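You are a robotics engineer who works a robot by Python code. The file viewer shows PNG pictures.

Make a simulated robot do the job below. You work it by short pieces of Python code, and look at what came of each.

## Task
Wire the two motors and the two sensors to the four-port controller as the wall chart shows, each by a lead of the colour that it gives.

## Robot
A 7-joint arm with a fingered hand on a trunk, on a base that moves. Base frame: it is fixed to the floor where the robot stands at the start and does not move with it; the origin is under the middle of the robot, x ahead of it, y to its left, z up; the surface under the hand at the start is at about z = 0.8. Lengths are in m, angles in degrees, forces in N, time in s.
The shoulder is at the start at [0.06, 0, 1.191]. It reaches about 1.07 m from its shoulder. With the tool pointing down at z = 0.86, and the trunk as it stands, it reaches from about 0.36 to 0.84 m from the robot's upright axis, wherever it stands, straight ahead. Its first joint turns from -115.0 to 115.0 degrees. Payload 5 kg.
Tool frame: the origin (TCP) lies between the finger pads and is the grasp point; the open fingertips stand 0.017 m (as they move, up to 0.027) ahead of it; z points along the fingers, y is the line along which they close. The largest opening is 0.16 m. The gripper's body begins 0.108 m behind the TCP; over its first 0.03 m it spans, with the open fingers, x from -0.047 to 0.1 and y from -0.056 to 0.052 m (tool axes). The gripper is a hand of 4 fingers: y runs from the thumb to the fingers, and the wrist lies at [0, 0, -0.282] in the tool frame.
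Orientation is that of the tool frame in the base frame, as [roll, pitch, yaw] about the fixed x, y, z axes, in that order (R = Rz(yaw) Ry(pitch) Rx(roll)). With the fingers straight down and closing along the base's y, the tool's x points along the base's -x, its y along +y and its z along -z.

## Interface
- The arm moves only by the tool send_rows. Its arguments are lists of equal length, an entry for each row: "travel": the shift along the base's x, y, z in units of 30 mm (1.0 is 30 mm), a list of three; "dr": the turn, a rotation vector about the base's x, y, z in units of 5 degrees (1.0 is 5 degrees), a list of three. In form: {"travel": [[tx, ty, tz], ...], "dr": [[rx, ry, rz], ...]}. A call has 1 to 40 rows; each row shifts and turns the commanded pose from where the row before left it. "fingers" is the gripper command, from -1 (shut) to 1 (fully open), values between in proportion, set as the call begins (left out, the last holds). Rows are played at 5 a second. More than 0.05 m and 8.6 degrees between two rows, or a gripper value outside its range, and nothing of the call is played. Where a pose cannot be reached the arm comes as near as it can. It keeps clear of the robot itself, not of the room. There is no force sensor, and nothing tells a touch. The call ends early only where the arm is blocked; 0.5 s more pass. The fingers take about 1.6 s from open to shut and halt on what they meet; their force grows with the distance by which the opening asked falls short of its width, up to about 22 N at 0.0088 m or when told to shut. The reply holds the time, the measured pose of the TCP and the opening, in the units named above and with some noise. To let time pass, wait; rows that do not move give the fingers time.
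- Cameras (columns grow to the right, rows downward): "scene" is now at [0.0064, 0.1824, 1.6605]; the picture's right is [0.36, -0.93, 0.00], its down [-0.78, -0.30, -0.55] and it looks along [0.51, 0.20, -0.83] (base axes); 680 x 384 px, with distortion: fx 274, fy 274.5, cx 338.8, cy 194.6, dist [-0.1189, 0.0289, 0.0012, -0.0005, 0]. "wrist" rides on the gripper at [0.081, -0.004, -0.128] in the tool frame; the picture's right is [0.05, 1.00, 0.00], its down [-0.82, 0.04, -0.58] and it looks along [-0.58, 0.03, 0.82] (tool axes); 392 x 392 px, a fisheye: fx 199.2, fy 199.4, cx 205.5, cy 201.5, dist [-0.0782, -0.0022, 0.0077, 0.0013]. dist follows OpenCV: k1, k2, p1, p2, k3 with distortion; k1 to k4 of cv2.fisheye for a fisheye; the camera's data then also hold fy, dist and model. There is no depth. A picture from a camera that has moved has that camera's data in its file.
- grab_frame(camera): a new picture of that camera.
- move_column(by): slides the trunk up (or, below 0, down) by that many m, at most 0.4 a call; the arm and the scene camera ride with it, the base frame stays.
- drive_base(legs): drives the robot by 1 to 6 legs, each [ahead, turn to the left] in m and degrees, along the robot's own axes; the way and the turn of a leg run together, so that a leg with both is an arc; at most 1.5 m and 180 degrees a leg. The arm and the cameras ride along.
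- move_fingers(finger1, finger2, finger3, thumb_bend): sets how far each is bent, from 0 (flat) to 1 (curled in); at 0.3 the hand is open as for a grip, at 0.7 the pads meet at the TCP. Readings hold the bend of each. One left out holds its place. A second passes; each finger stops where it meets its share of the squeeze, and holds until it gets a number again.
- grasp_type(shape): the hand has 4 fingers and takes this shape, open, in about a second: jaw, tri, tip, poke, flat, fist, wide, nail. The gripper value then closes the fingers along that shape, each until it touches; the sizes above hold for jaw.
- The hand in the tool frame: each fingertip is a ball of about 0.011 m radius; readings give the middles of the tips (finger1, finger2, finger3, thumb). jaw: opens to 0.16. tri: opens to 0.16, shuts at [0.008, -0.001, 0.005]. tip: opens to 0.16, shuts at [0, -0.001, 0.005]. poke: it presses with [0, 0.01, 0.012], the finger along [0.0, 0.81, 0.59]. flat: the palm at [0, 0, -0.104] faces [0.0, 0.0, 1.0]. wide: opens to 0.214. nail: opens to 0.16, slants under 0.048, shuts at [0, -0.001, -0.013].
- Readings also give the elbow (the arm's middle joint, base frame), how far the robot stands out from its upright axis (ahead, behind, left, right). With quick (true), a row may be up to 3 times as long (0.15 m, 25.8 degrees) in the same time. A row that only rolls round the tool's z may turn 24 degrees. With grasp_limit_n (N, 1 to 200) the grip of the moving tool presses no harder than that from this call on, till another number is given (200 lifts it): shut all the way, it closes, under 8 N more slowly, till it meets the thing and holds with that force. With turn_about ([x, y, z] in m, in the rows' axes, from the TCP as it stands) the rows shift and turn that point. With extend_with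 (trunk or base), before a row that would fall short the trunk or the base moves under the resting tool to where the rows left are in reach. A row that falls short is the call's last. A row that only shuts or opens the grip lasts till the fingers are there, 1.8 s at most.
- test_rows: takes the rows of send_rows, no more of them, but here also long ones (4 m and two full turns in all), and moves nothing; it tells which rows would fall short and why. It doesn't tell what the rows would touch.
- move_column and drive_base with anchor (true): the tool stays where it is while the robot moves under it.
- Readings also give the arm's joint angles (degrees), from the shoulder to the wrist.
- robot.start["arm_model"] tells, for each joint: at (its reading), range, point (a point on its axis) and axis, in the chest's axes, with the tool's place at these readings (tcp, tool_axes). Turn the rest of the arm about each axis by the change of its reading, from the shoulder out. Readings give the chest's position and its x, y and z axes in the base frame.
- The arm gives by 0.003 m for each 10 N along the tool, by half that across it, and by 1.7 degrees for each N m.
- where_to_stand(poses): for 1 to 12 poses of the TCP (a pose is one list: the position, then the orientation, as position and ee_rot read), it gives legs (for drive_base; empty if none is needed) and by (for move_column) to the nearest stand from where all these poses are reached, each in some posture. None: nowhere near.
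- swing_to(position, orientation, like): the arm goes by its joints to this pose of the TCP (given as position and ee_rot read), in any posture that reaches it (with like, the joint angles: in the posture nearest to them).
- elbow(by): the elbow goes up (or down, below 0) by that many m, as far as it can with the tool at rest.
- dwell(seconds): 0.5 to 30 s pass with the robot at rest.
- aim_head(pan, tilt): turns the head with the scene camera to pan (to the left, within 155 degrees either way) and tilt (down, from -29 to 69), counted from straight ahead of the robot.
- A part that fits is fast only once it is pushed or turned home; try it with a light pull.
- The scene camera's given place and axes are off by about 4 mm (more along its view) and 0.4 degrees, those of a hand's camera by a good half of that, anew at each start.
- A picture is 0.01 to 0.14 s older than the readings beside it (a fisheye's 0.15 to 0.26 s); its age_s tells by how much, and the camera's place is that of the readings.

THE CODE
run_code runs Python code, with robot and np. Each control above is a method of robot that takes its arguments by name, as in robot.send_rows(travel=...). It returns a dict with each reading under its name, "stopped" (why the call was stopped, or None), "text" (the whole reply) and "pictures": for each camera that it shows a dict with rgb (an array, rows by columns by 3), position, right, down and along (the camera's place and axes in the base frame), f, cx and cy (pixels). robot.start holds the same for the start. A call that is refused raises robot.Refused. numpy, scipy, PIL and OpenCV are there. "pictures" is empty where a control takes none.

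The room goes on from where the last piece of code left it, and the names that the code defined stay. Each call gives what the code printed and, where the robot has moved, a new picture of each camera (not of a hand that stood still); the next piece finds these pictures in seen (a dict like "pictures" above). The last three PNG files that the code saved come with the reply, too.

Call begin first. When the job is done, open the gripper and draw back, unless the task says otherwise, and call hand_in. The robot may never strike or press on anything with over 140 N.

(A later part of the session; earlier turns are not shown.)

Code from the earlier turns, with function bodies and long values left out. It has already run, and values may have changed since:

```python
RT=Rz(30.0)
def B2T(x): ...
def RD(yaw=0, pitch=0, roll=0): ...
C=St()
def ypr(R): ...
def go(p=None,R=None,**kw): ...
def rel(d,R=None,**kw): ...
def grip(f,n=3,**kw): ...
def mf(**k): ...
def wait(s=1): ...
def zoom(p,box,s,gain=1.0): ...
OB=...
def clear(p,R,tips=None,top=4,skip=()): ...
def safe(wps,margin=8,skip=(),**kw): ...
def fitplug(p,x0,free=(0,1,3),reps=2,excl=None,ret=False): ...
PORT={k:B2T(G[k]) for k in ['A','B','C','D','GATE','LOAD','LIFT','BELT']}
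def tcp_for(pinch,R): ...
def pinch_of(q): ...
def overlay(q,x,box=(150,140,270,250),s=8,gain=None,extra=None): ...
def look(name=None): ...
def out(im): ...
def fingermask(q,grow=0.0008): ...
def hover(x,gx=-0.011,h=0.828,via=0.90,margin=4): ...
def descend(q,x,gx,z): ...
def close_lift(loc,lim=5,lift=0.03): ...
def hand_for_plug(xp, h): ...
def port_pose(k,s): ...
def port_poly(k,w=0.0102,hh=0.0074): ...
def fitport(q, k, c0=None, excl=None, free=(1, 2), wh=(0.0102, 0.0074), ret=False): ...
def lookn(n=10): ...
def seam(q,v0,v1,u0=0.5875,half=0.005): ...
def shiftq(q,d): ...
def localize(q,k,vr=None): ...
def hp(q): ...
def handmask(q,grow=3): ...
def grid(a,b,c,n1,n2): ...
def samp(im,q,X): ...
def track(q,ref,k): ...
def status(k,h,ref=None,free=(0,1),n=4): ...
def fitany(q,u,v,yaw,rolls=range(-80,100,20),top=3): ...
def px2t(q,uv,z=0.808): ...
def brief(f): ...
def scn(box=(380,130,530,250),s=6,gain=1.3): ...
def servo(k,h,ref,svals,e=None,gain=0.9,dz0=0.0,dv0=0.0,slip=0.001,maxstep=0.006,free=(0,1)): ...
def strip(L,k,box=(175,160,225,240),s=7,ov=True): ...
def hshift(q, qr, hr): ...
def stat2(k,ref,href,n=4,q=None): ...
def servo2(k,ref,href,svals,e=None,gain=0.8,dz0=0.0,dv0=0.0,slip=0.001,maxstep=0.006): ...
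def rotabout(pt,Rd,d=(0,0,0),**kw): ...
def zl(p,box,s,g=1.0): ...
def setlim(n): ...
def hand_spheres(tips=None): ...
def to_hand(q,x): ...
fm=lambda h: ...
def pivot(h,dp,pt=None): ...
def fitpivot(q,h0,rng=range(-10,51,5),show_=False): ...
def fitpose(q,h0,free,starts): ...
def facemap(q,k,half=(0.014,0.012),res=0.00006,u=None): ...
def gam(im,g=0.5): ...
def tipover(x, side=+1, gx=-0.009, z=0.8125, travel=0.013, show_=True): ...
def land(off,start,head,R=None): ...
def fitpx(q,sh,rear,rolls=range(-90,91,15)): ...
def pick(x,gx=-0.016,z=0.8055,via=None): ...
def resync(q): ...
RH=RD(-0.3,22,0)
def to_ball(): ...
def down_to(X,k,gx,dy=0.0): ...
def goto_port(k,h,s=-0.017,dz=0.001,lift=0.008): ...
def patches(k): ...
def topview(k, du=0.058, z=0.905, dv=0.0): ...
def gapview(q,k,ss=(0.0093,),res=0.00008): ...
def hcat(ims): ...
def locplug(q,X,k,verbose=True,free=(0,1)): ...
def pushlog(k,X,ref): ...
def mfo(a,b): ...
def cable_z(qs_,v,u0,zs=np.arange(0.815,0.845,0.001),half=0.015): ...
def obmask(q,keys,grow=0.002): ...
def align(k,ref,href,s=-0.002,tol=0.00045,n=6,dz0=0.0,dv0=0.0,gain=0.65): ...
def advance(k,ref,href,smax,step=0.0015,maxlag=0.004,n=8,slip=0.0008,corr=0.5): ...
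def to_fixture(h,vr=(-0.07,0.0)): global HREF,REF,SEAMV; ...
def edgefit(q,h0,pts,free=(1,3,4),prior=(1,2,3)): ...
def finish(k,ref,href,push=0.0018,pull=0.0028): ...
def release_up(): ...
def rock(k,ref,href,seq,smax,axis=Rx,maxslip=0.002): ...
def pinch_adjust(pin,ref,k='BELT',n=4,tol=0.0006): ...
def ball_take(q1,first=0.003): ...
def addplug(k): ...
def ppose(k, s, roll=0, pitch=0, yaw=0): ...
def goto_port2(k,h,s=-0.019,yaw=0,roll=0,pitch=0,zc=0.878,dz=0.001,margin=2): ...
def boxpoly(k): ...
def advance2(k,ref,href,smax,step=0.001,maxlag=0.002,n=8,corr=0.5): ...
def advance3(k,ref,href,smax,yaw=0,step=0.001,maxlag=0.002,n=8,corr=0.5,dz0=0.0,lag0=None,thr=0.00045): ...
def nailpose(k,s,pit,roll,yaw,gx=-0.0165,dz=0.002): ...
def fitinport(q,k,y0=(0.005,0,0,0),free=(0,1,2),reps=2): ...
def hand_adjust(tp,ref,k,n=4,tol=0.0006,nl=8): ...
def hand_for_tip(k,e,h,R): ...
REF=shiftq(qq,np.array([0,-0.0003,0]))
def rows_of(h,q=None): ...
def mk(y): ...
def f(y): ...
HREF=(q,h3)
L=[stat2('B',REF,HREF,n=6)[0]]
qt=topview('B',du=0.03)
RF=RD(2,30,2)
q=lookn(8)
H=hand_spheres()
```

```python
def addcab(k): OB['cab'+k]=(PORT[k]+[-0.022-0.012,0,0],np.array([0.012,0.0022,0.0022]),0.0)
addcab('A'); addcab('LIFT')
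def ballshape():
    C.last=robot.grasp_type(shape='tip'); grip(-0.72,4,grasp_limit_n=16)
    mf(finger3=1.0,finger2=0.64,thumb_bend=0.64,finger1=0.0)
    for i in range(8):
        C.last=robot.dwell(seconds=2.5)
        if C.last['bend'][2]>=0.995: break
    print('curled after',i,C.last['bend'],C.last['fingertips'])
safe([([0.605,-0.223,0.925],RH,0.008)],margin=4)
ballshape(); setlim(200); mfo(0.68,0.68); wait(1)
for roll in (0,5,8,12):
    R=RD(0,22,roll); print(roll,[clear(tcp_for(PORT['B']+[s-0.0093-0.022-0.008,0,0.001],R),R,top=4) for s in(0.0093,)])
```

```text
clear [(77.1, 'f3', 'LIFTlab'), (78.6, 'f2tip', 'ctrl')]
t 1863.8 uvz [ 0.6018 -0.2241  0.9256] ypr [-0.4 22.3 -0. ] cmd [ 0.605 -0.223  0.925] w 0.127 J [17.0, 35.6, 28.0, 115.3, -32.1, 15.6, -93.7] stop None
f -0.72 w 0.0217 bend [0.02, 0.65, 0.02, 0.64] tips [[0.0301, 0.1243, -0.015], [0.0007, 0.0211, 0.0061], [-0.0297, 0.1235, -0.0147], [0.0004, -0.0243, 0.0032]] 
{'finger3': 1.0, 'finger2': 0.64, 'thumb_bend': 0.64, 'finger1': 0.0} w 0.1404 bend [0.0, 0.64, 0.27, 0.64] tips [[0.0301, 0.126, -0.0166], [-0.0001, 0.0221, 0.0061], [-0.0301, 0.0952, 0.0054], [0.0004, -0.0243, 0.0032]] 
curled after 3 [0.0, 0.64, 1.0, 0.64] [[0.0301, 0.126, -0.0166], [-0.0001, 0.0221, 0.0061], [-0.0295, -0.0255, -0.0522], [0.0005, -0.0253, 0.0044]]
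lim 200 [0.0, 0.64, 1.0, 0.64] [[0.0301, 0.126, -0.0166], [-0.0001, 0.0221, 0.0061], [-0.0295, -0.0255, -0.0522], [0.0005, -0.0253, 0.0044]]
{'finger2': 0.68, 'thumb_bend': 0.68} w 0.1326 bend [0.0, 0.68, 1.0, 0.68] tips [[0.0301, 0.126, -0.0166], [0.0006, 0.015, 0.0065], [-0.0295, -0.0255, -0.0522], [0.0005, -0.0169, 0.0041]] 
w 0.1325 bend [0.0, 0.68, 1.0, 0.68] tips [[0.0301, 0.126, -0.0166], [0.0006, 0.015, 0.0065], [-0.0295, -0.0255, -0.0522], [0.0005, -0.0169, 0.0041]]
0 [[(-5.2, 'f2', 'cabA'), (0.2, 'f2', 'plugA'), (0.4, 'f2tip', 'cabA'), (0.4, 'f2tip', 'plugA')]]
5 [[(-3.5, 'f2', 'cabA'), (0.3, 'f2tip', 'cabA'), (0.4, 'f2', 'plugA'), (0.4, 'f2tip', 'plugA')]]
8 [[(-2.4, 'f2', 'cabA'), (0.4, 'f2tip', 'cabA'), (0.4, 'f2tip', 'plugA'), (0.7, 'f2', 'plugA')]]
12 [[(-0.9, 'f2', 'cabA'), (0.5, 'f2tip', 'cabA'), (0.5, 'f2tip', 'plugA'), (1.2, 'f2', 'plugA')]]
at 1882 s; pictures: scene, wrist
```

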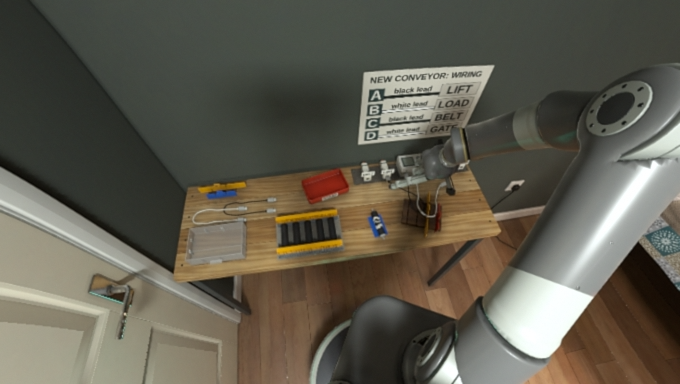

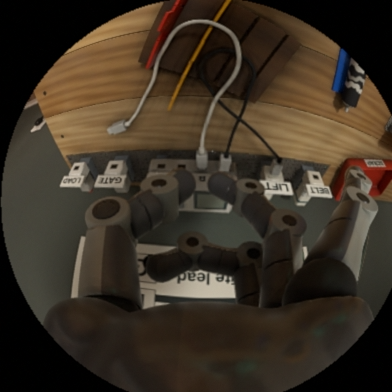

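```python
mfo(0.685,0.685)
RP=RD(0,22,10)
def push_pin(k,s,back=0.0): return PORT[k]+[s-0.0093-0.022-0.0085-back,0.0,0.0015]
pin=push_pin('B',0.005,0.003); resync(look())
safe([(tcp_for(pin+[-0.01,0,0.05],RP),RP,0.008),(tcp_for(pin+[0,0,0.016],RP),RP,0.005)],margin=3,dstep=4)
q=lookn(10); qq,d,tr,ns=track(q,REF,'B'); print(d*1e3,tr,ns,(pinch_of(qq)-pin)*1e3)
XB=fitinport(qq,'B',(0.005,1,0,0),free=(0,1))
out(overlay(qq,XB,box=(150,130,270,240),s=7,extra=[port_poly('C'),port_poly('D')]))
```

```text
{'finger2': 0.685, 'thumb_bend': 0.685} w 0.1325 bend [0.0, 0.68, 1.0, 0.68] tips [[0.0301, 0.126, -0.0166], [0.0006, 0.015, 0.0065], [-0.0295, -0.0255, -0.0522], [0.0005, -0.0169, 0.0041]] 
clear [(8.1, 'f2tip', 'cabA'), (10.6, 'f2tip', 'plugA')]
t 1886.2 uvz [ 0.6394 -0.2227  0.8566] ypr [-0.  22.1 10.1] cmd [ 0.6386 -0.2231  0.8587] w 0.1325 J [24.1, 52.8, 35.6, 103.6, -31.1, 19.8, -102.9] stop None
[-0.618   1.1977  1.5938] 8.086908469802992 2 [ 0.882   0.4941 15.8109]
s 3.9 yaw 1.8 pitch 0.0 roll 0.0 rms 7.8
at 1887 s; pictures: scene, wrist, o269.png
```

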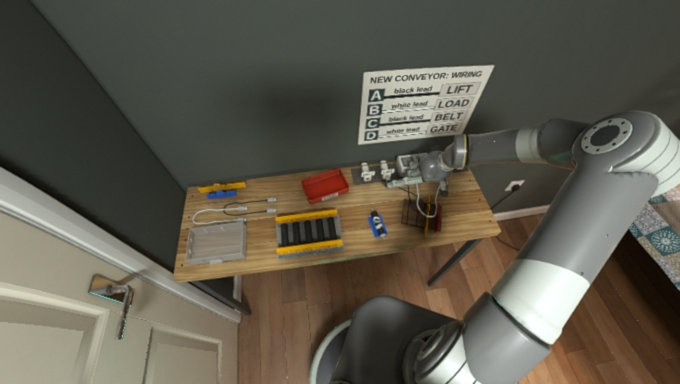

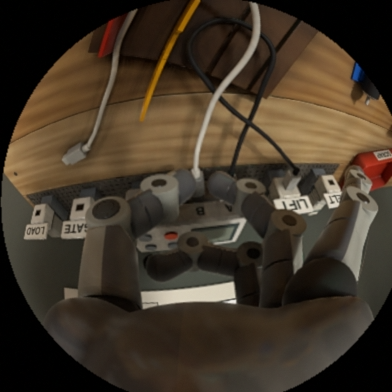

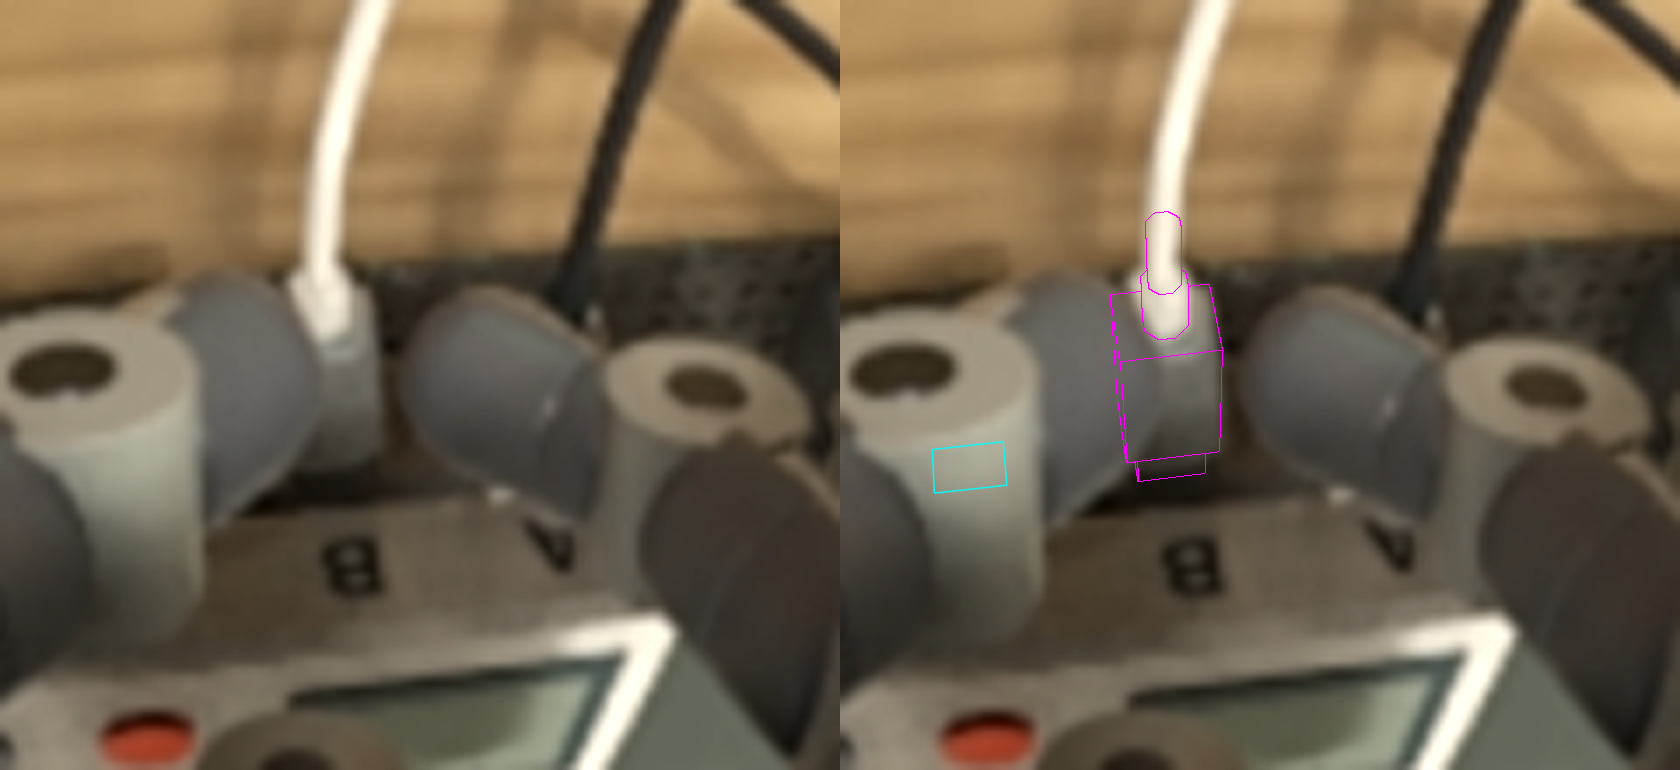

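```python
RP1=qq; pin=push_pin('B',0.0042,0.003)+[0,-0.0012,0]
rel(pin+[0,0,0.007]-pinch_of(qq),step=0.003,verbose=False); q1=pinch_adjust(pin+[0,0,0.007],RP1,'B',n=1)
rel(pin-pinch_of(q1),step=0.002,verbose=False); q2=pinch_adjust(pin,RP1,'B',n=2)
out(hcat([overlay(k,XB,box=(165,150,245,230),s=6,extra=[port_poly('C')]) for k in (q1,q2)]))
```

```text
err [-1.  -0.5  0.6] trk [-0.4  0.3  1.4] 6.6
err [ 0.3 -0.   0.3] trk [-0.3  1.3  0.8] 6.8
at 1890 s; pictures: scene, wrist, o270.png
```

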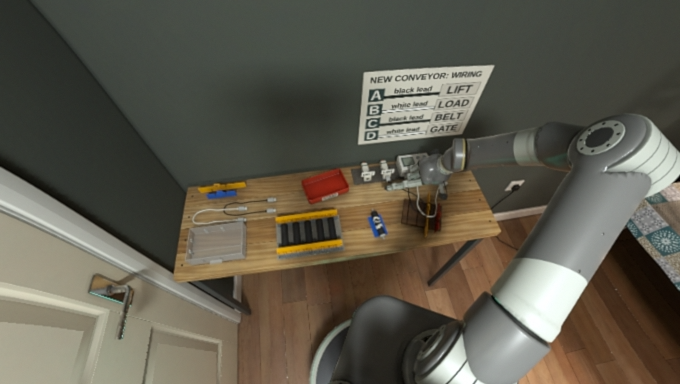

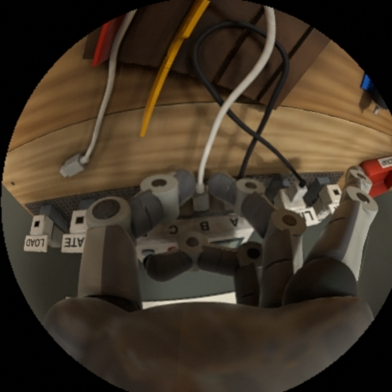

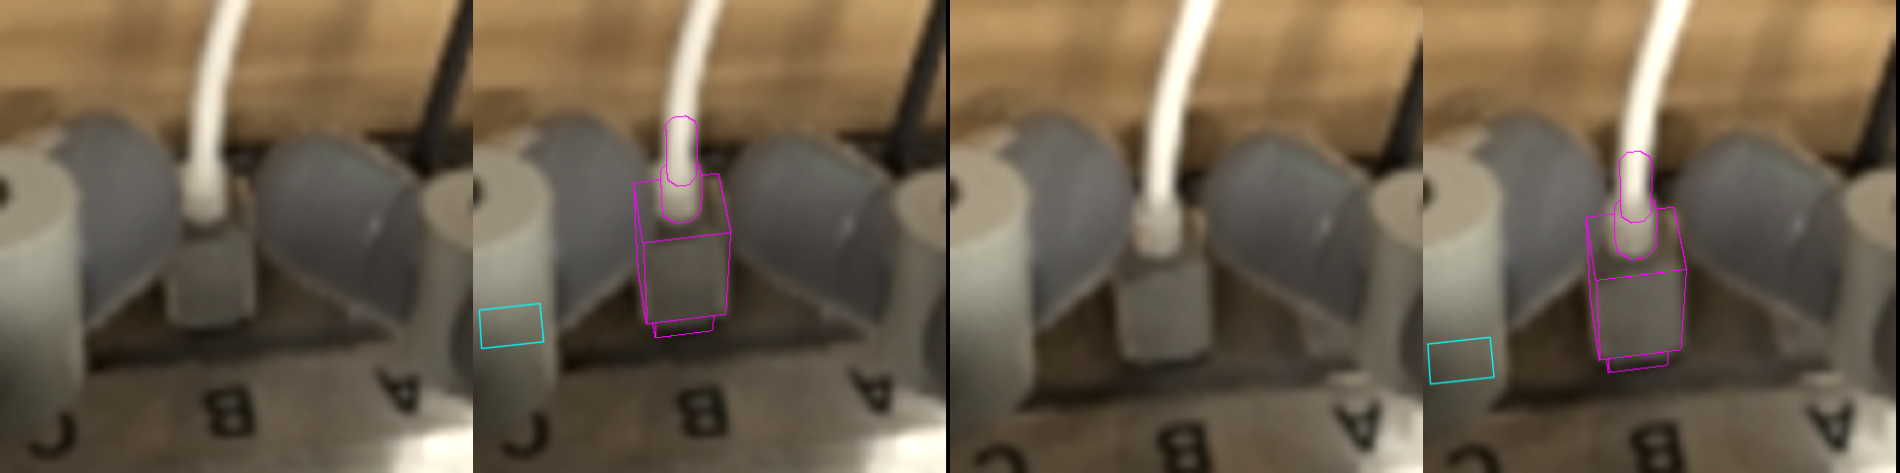

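```python
mf(finger2=0.695,thumb_bend=0.69); wait(0.5)
def pushstat(k,ref,n=6):
    q=lookn(n); qq,d,tr,ns=track(q,ref,k); t=np.array(C.last['fingertips'])
    e=pinch_of(qq)-push_pin(k,0.0)
    print('pinch-s %.1f dv %.1f dz %.1f'%tuple(e*1e3),'lag',np.round((qq['hand'][0]-B2T(C.p))*1e3,1),'tips',t[1]*1e3,t[3]*1e3,'ypr',np.round(ypr(qq['hand'][1]),1)); return qq,e
def pushsteps(k,ref,steps,smax=0.0105,maxlag=0.0045,lag0=None):
    qq,e=pushstat(k,ref); L=[qq]
    if lag0 is None: lag0=(qq['hand'][0]-B2T(C.p))[0]
    for du in steps:
        rel([du,0,0],step=0.002,verbose=False); qq,e=pushstat(k,ref); L.append(qq)
        if e[0]>smax or lag0-(qq['hand'][0]-B2T(C.p))[0]>maxlag: break
    return L,lag0
L,lag0=pushsteps('B',RP1,[0.0015]*5)
out(hcat([zoom(k,(178,165,225,230),6,1.6) for k in L]))
```

```text
{'finger2': 0.695, 'thumb_bend': 0.69} w 0.1314 bend [0.0, 0.69, 1.0, 0.69] tips [[0.0301, 0.126, -0.0166], [0.0001, 0.0127, 0.0064], [-0.0295, -0.0255, -0.0522], [-0.0005, -0.0144, 0.0036]] 
w 0.1313 bend [0.0, 0.69, 1.0, 0.69] tips [[0.0301, 0.126, -0.0166], [0.0001, 0.0127, 0.0064], [-0.0295, -0.0255, -0.0522], [-0.0005, -0.0144, 0.0036]]
pinch-s 1.4 dv -1.3 dz 0.3 lag [ 0.  -0.1  0.7] tips [ 0.1 12.7  6.4] [ -0.5 -14.4   3.6] ypr [ 0.  22.1 10. ]
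pinch-s 3.3 dv -1.6 dz 0.1 lag [ 0.4 -0.4  0.5] tips [ 0.1 12.7  6.4] [ -0.5 -14.4   3.6] ypr [ 0.  22.1 10.1]
pinch-s 4.1 dv -0.9 dz 0.2 lag [-0.3  0.3  0.6] tips [ 0.1 12.7  6.4] [ -0.5 -14.4   3.6] ypr [-0.  22.1 10. ]
pinch-s 4.1 dv -0.8 dz 0.1 lag [-1.7  0.4  0.5] tips [-0.9 12.1  5.6] [ -0.5 -14.4   3.6] ypr [-0.  22.1 10. ]
pinch-s 5.5 dv -1.0 dz 0.2 lag [-1.8  0.1  0.6] tips [-0.4 12.4  7.2] [  0.  -14.8   5.8] ypr [-0. 22. 10.]
pinch-s 6.8 dv -0.6 dz 0.8 lag [-2.1  0.5  1.2] tips [-0.2 14.6  6.3] [  0.1 -14.6   3.5] ypr [ 0.1 21.9 10.1]
at 1897 s; pictures: scene, wrist, o271.png
```

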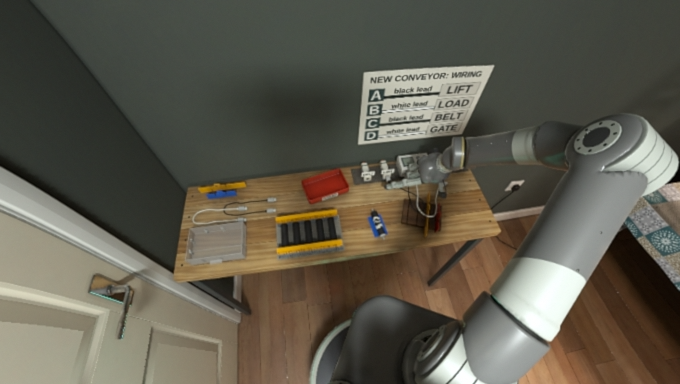

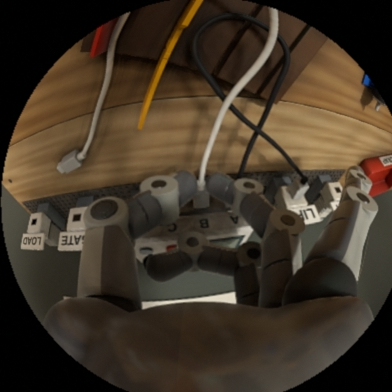

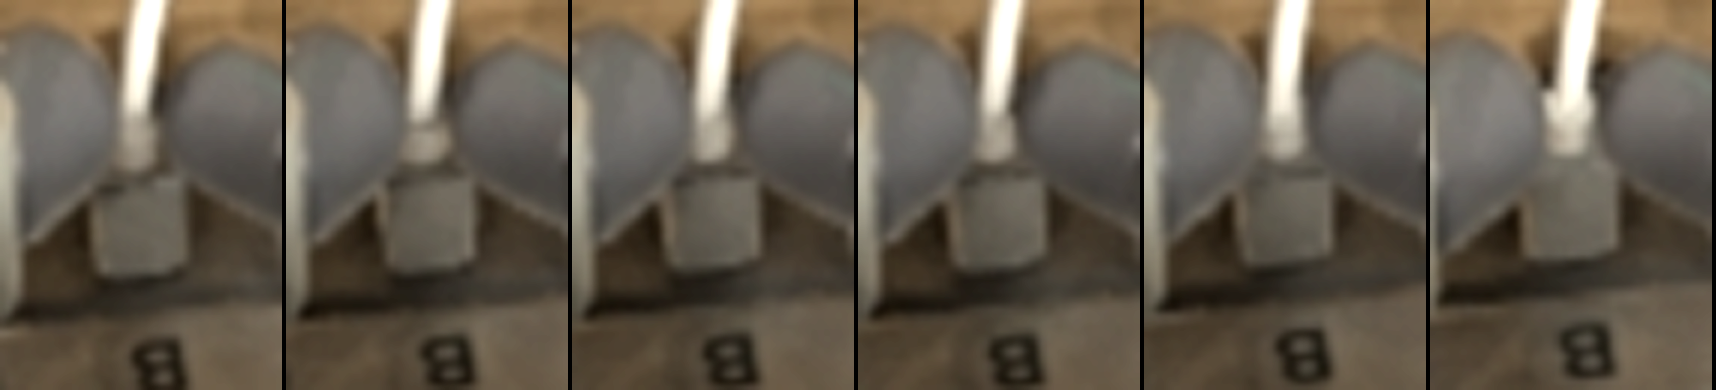

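```python
L=[L[-1]]
mf(finger2=0.72,thumb_bend=0.71); wait(0.5); L.append(pushstat('B',RP1)[0])
out(hcat([zoom(k,(178,165,225,230),8,1.6) for k in L]))
```

```text
{'finger2': 0.72, 'thumb_bend': 0.71} w 0.1251 bend [0.0, 0.69, 1.0, 0.75] tips [[0.0301, 0.126, -0.0166], [-0.0003, 0.0123, 0.0056], [-0.0295, -0.0255, -0.0522], [-0.0005, -0.009, 0.0014]] 
w 0.125 bend [0.0, 0.69, 1.0, 0.38] tips [[0.0301, 0.126, -0.0166], [-0.0003, 0.0123, 0.0056], [-0.0295, -0.0255, -0.0522], [-0.0005, -0.009, 0.0014]]
pinch-s 6.1 dv -1.2 dz 0.9 lag [-2.8 -0.   1.3] tips [-0.3 12.3  5.6] [-0.5 -9.   1.4] ypr [-0.  21.9 10.1]
at 1900 s; pictures: scene, wrist, o272.png
```

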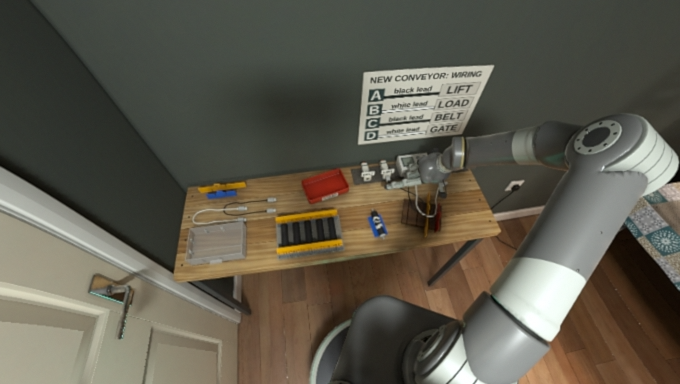

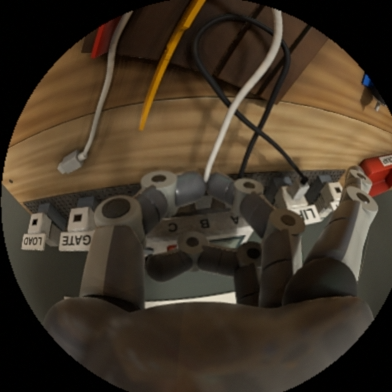

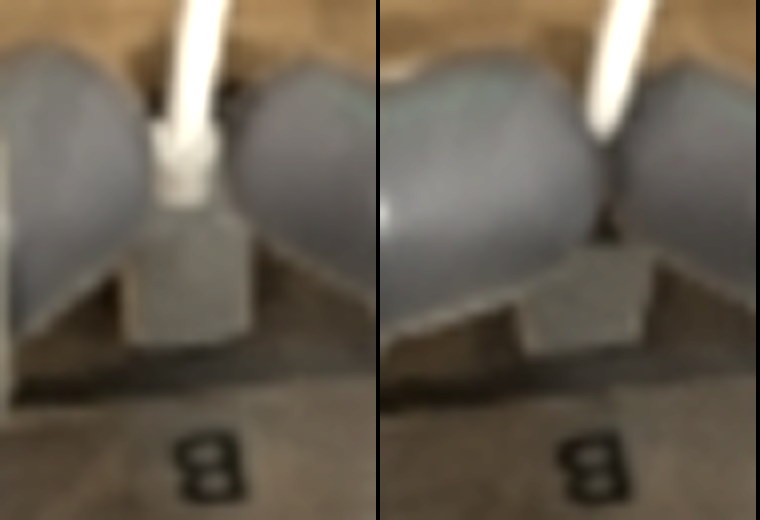

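```python
L=[L[-1]]
mfo(0.675,0.66); L.append(pushstat('B',RP1)[0])
rel([-0.005,0,0],step=0.002,verbose=False); L.append(pushstat('B',RP1,n=12)[0])
out(hcat([zoom(k,(178,165,225,230),8,1.6) for k in L]))
XB=fitinport(L[-1],'B',(0.007,1,0,0),free=(0,1)); out(overlay(L[-1],XB,box=(165,150,245,230),s=9,extra=[port_poly('C')]))
```

```text
{'finger2': 0.675, 'thumb_bend': 0.66} w 0.1341 bend [0.0, 0.69, 1.0, 0.65] tips [[0.0301, 0.126, -0.0166], [-0.0003, 0.0125, 0.0071], [-0.0295, -0.0255, -0.0522], [-0.0007, -0.0178, 0.0008]] 
pinch-s 8.5 dv -1.2 dz 0.6 lag [-0.4 -0.1  1. ] tips [ 0.4 16.2  5.6] [ -0.2 -17.    2.5] ypr [ 0.  22.1 10.1]
pinch-s 3.9 dv -0.7 dz 0.9 lag [0.  0.5 1.3] tips [-0.4 16.9  6.6] [ -0.2 -17.    2.5] ypr [ 0.  22.1 10. ]
s 5.5 yaw 1.9 pitch 0.0 roll 0.0 rms 5.5
at 1903 s; pictures: scene, wrist, o273.png, o274.png
```

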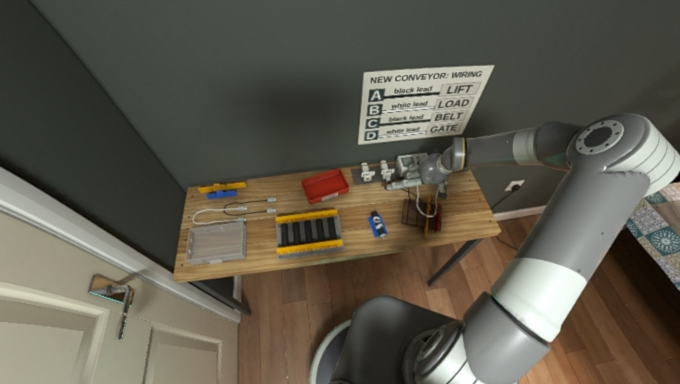

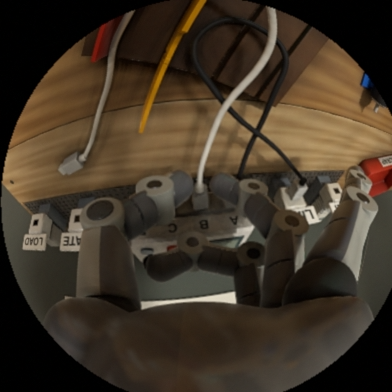

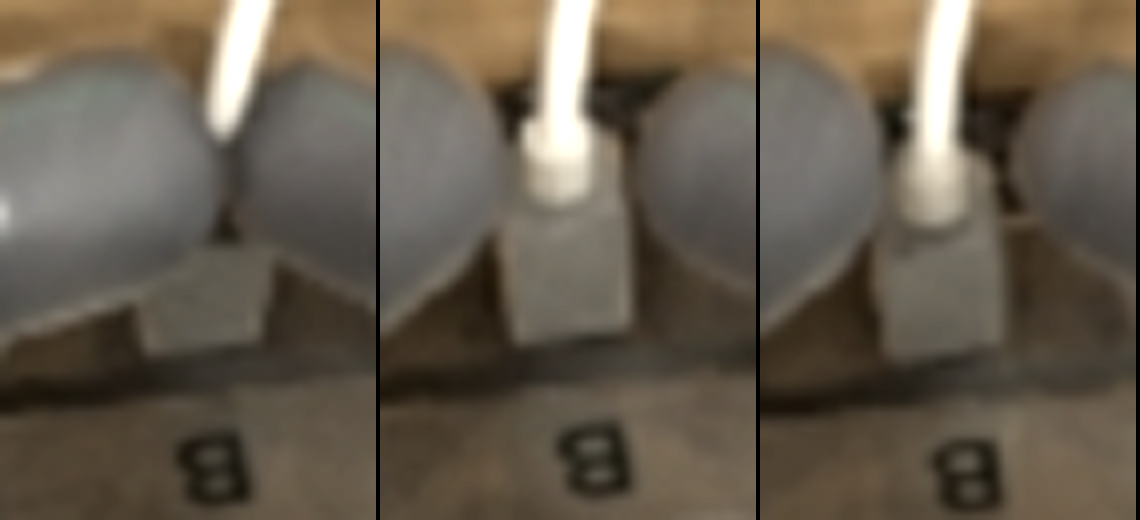

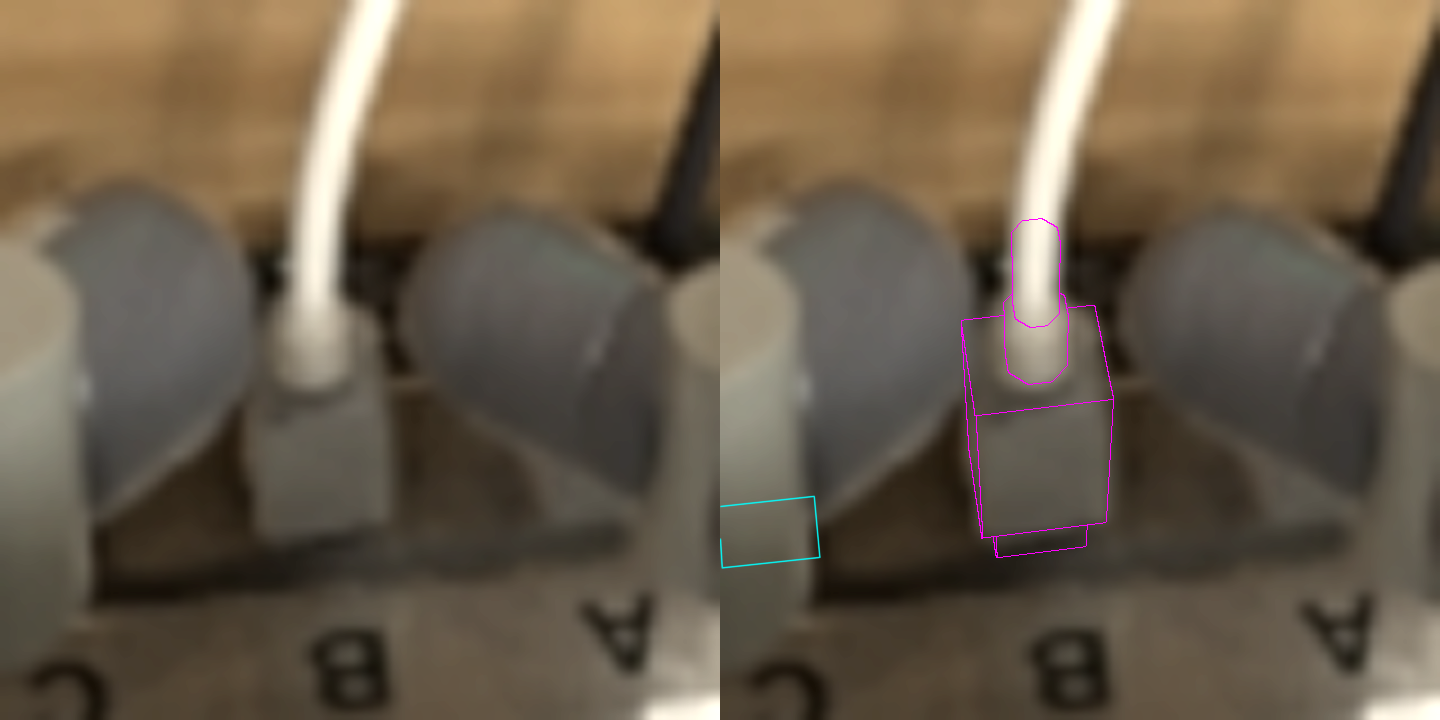

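```python
rel([-0.002,0,0.014],step=0.003,verbose=False)
RP2=RD(0,22,4); p=pinch_of({'hand':(B2T(C.p),RT.T@C.R)}); go(tcp_for(p,RP2),RP2,step=0.003,dstep=3,verbose=False)
mf(finger2=0.70,thumb_bend=0.70); wait(0.5); mf(finger2=0.73); wait(1)
qq,e=pushstat('B',RP1,n=10)
out(overlay(qq,XB,box=(150,140,260,240),s=8,extra=[port_poly('C')]))
```

```text
{'finger2': 0.7, 'thumb_bend': 0.7} w 0.1278 bend [0.0, 0.7, 1.0, 0.71] tips [[0.0301, 0.126, -0.0166], [0.0001, 0.0112, 0.0059], [-0.0295, -0.0255, -0.0522], [0.0003, -0.0123, 0.0032]] 
w 0.1249 bend [0.0, 0.69, 1.0, 0.74] tips [[0.0301, 0.126, -0.0166], [-0.0005, 0.0117, 0.0062], [-0.0295, -0.0255, -0.0522], [-0.0005, -0.0092, 0.0004]]
{'finger2': 0.73} w 0.1233 bend [0.0, 0.71, 1.0, 0.7] tips [[0.0301, 0.126, -0.0166], [0.0003, 0.0106, 0.0041], [-0.0295, -0.0255, -0.0522], [-0.0002, -0.0084, -0.004]] 
w 0.1234 bend [0.0, 0.71, 1.0, 0.7] tips [[0.0301, 0.126, -0.0166], [0.0003, 0.0106, 0.0041], [-0.0295, -0.0255, -0.0522], [-0.0002, -0.0084, -0.004]]
pinch-s 2.3 dv -0.5 dz 14.3 lag [0.4 0.6 0.7] tips [ 0.3 10.6  4.1] [-0.2 -8.4 -4. ] ypr [ 0.1 22.1  4.1]
at 1910 s; pictures: scene, wrist, o275.png
```

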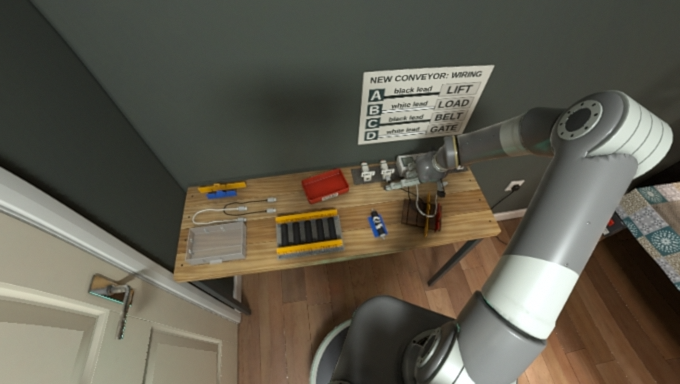

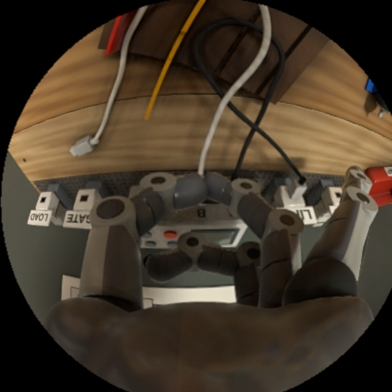

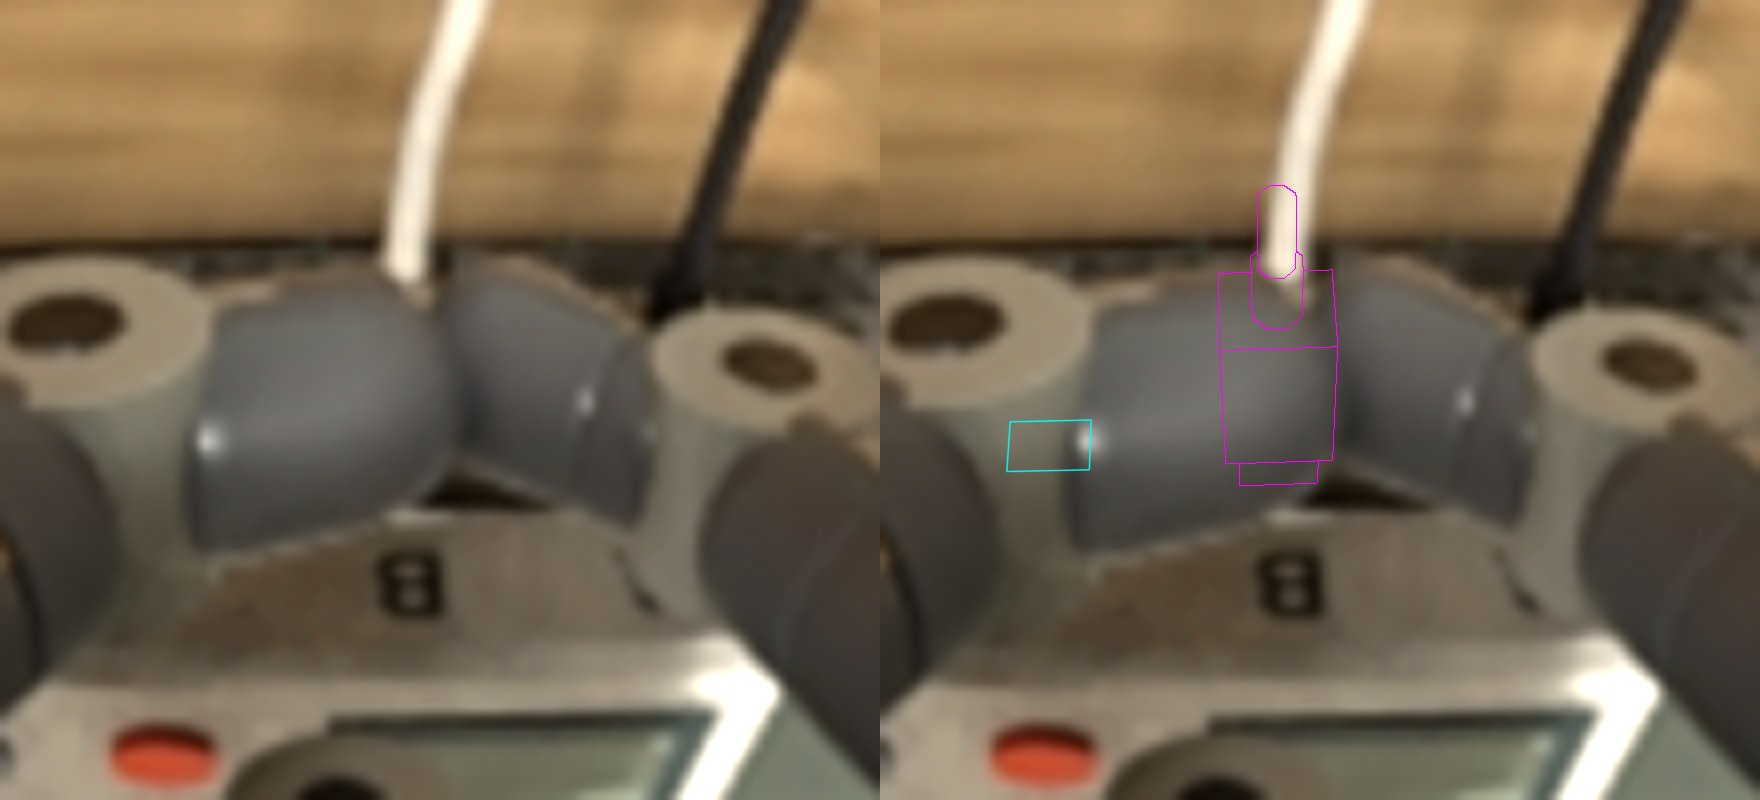

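```python
mfo(0.66,0.65); wait(0.5); mfo(0.68,0.68); wait(0.5)
pin=push_pin('B',0.0057,0.003)+[0,-0.0008,-0.0005]
q=lookn(6); qq,d,tr,ns=track(q,RP1,'B'); off=qq['hand'][0]-B2T(C.p)
go(tcp_for(pin+[0,0,0.008],RP)-off,RP,step=0.003,dstep=3,verbose=False); q1=pinch_adjust(pin+[0,0,0.008],RP1,'B',n=2)
rel(pin-pinch_of(q1),step=0.002,verbose=False); q2=pinch_adjust(pin,RP1,'B',n=2)
mf(finger2=0.695,thumb_bend=0.69); wait(0.5); q3,e=pushstat('B',RP1)
out(hcat([overlay(k,XB,box=(175,160,230,230),s=6,extra=[port_poly('C')]) for k in (q1,q2,q3)]))
```

```text
{'finger2': 0.66, 'thumb_bend': 0.65} w 0.1359 bend [0.0, 0.66, 1.0, 0.65] tips [[0.0301, 0.126, -0.0166], [0.0001, 0.0181, 0.0057], [-0.0295, -0.0255, -0.0522], [0.0004, -0.0206, 0.0025]] 
w 0.1384 bend [0.0, 0.66, 1.0, 0.65] tips [[0.0301, 0.126, -0.0166], [0.0001, 0.0181, 0.0057], [-0.0295, -0.0255, -0.0522], [0.0007, -0.0229, 0.0043]]
{'finger2': 0.68, 'thumb_bend': 0.68} w 0.1328 bend [0.0, 0.68, 1.0, 0.67] tips [[0.0301, 0.126, -0.0166], [-0.0006, 0.0151, 0.0066], [-0.0295, -0.0255, -0.0522], [0.0006, -0.0175, 0.0032]] 
w 0.1328 bend [0.0, 0.68, 1.0, 0.67] tips [[0.0301, 0.126, -0.0166], [-0.0006, 0.0151, 0.0066], [-0.0295, -0.0255, -0.0522], [0.0006, -0.0175, 0.0032]]
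err [ 0.8 -1.  -0.7] trk [-1.7  0.7  1.8] 6.6
err [0.1 0.3 0.1] trk [-0.8  0.2  1.6] 6.3
err [-1.4 -0.3 -0.4] trk [-0.5  1.2  0.6] 6.9
err [-0.1 -0.4 -0.5] trk [-0.6  1.4  1. ] 7.1
{'finger2': 0.695, 'thumb_bend': 0.69} w 0.131 bend [0.0, 0.69, 1.0, 0.68] tips [[0.0301, 0.126, -0.0166], [-0.0001, 0.0133, 0.0062], [-0.0295, -0.0255, -0.0522], [0.0003, -0.0143, 0.0042]] 
w 0.131 bend [0.0, 0.69, 1.0, 0.68] tips [[0.0301, 0.126, -0.0166], [-0.0001, 0.0133, 0.0062], [-0.0295, -0.0255, -0.0522], [0.0003, -0.0143, 0.0042]]
pinch-s 2.4 dv -1.2 dz -0.9 lag [-0.6 -0.   0.4] tips [-0.1 13.3  6.2] [  0.3 -14.3   4.2] ypr [ 0.1 21.9  9.9]
at 1921 s; pictures: scene, wrist, o276.png
```

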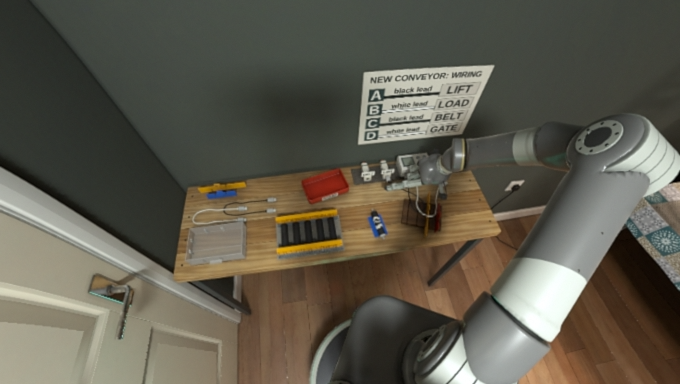

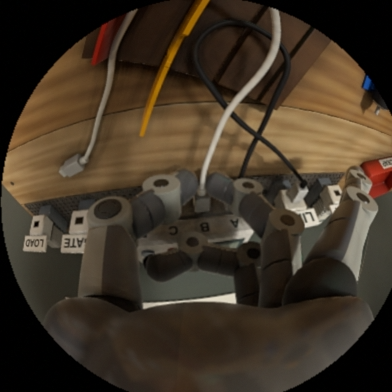

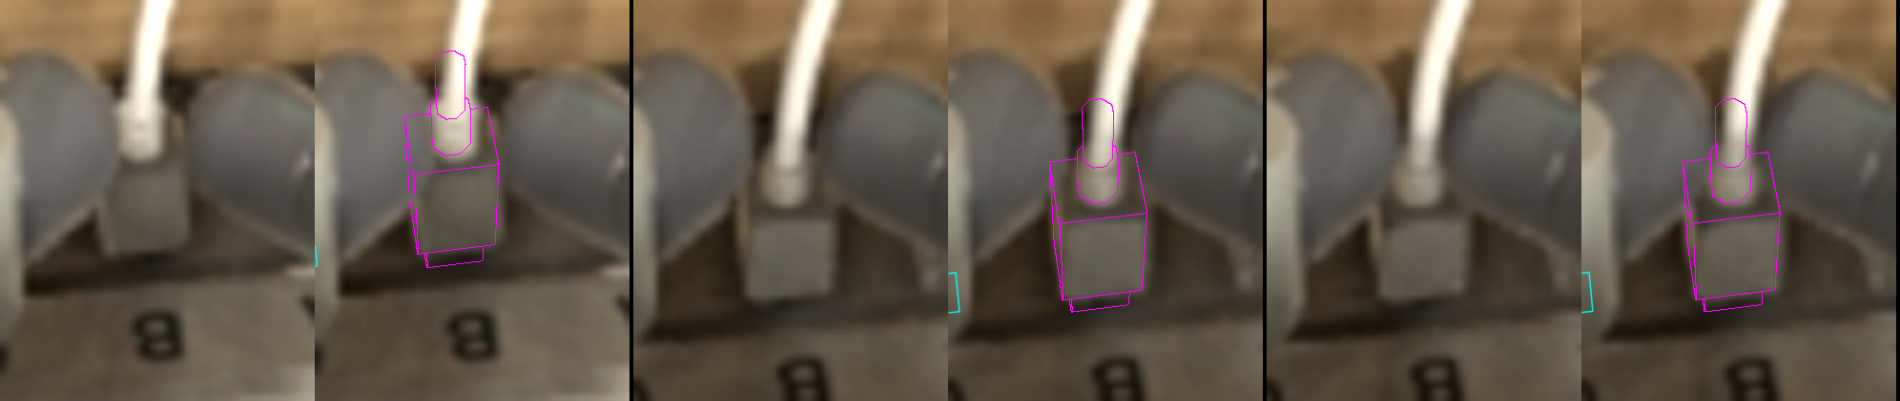

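```python
rel([0.0015,0.0004,0.0004],step=0.002,verbose=False)
L,lag0=pushsteps('B',RP1,[0.0015]*3,maxlag=0.0014,lag0=-0.0003)
mf(finger2=0.715); L.append(pushstat('B',RP1)[0])
L2,_=pushsteps('B',RP1,[0.0012]*2,maxlag=0.0045,lag0=-0.0003)
out(hcat([zoom(k,(178,165,225,230),6,1.6) for k in L[-2:]+L2[1:]]))
```

```text
pinch-s 3.4 dv -1.4 dz 0.1 lag [-1.  -0.7  1. ] tips [-0.1 13.3  6.2] [  0.3 -14.3   4.2] ypr [ 0.1 21.9  9.9]
pinch-s 5.0 dv -1.1 dz 1.5 lag [-0.9 -0.4  2.4] tips [-0.1 13.3  6.2] [  0.3 -14.3   4.2] ypr [ 0.1 21.9  9.9]
pinch-s 6.3 dv -1.6 dz 0.8 lag [-1.1 -0.8  1.7] tips [ 0.8 12.7  6.6] [ -0.4 -14.8   5.7] ypr [ 0.1 21.9  9.9]
pinch-s 6.8 dv -0.4 dz -0.0 lag [-2.1  0.4  0.9] tips [ 0.1 11.4  7. ] [ -0.3 -15.2   2.7] ypr [ 0.1 21.9 10. ]
{'finger2': 0.715} w 0.1318 bend [0.0, 0.7, 1.0, 0.7] tips [[0.0301, 0.126, -0.0166], [0.0001, 0.0094, 0.0054], [-0.0295, -0.0255, -0.0522], [0.0, -0.0162, 0.0058]] 
pinch-s 7.0 dv -0.1 dz -0.1 lag [-1.9  0.7  0.8] tips [0.7 9.8 5.2] [  0.  -16.2   5.8] ypr [ 0.1 21.9  9.9]
pinch-s 7.1 dv -0.1 dz -0.2 lag [-1.8  0.7  0.7] tips [0.7 9.8 5.2] [  0.  -16.2   5.8] ypr [ 0.1 21.9 10. ]
pinch-s 7.0 dv -0.0 dz -0.1 lag [-3.   0.8  0.8] tips [0.7 9.8 5.2] [  0.  -16.2   5.8] ypr [ 0.1 21.7  9.9]
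pinch-s 8.1 dv 0.4 dz 0.2 lag [-3.2  1.2  1.1] tips [-0.3 10.2  6.3] [  0.  -15.    3.5] ypr [ 0.1 21.8  9.9]
at 1929 s; pictures: scene, wrist, o277.png
```

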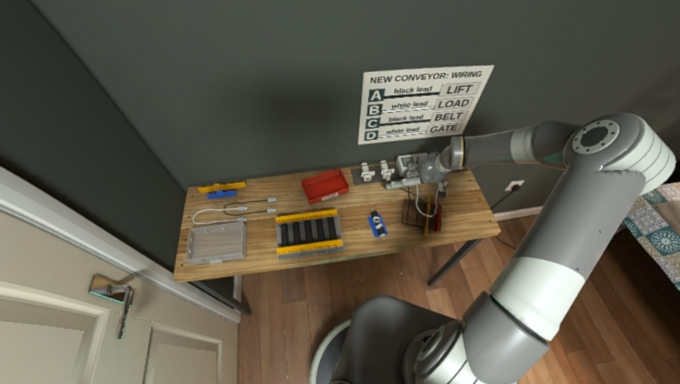

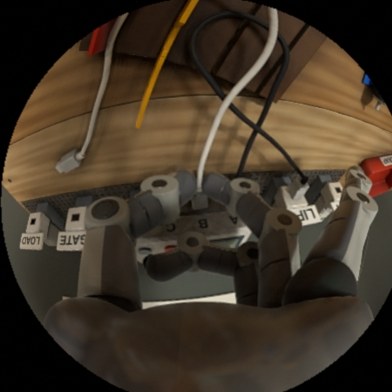

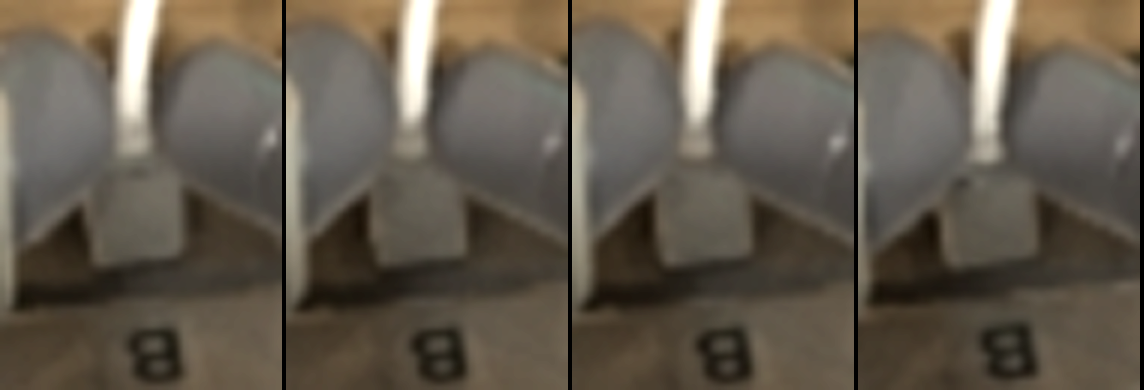

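```python
L3,_=pushsteps('B',RP1,[0.0012]*5,maxlag=0.0052,lag0=-0.0003,smax=0.0118)
out(hcat([zoom(k,(178,165,225,230),6,1.6) for k in L3]))
```

```text
pinch-s 8.3 dv -0.3 dz 0.3 lag [-3.   0.5  1.1] tips [-0.3 10.2  6.3] [  0.  -15.    3.5] ypr [ 0.1 21.8  9.9]
pinch-s 9.1 dv -0.3 dz -0.2 lag [-3.4  0.5  0.7] tips [-0.3 10.2  6.3] [  0.  -15.    3.5] ypr [ 0.1 21.8  9.9]
pinch-s 10.3 dv 0.8 dz -0.2 lag [-3.3  1.6  0.7] tips [-0.1 10.7  4.8] [ -0.2 -15.    3.9] ypr [-0.  21.8  9.9]
pinch-s 10.5 dv 0.3 dz 0.1 lag [-4.4  1.1  1. ] tips [-0.1 10.7  4.8] [ -0.5 -15.1   5.2] ypr [-0.1 21.6  9.9]
pinch-s 10.6 dv 0.6 dz -0.1 lag [-5.5  1.4  0.8] tips [-0.1  9.5  6.4] [ -0.5 -15.7   2.6] ypr [ 0.1 21.7 10.1]
pinch-s 11.1 dv 0.9 dz -0.4 lag [-6.2  1.7  0.5] tips [ 0.2 10.1  5.4] [  0.3 -13.9   2.5] ypr [ 0.1 21.6 10. ]
at 1935 s; pictures: scene, wrist, o278.png
```

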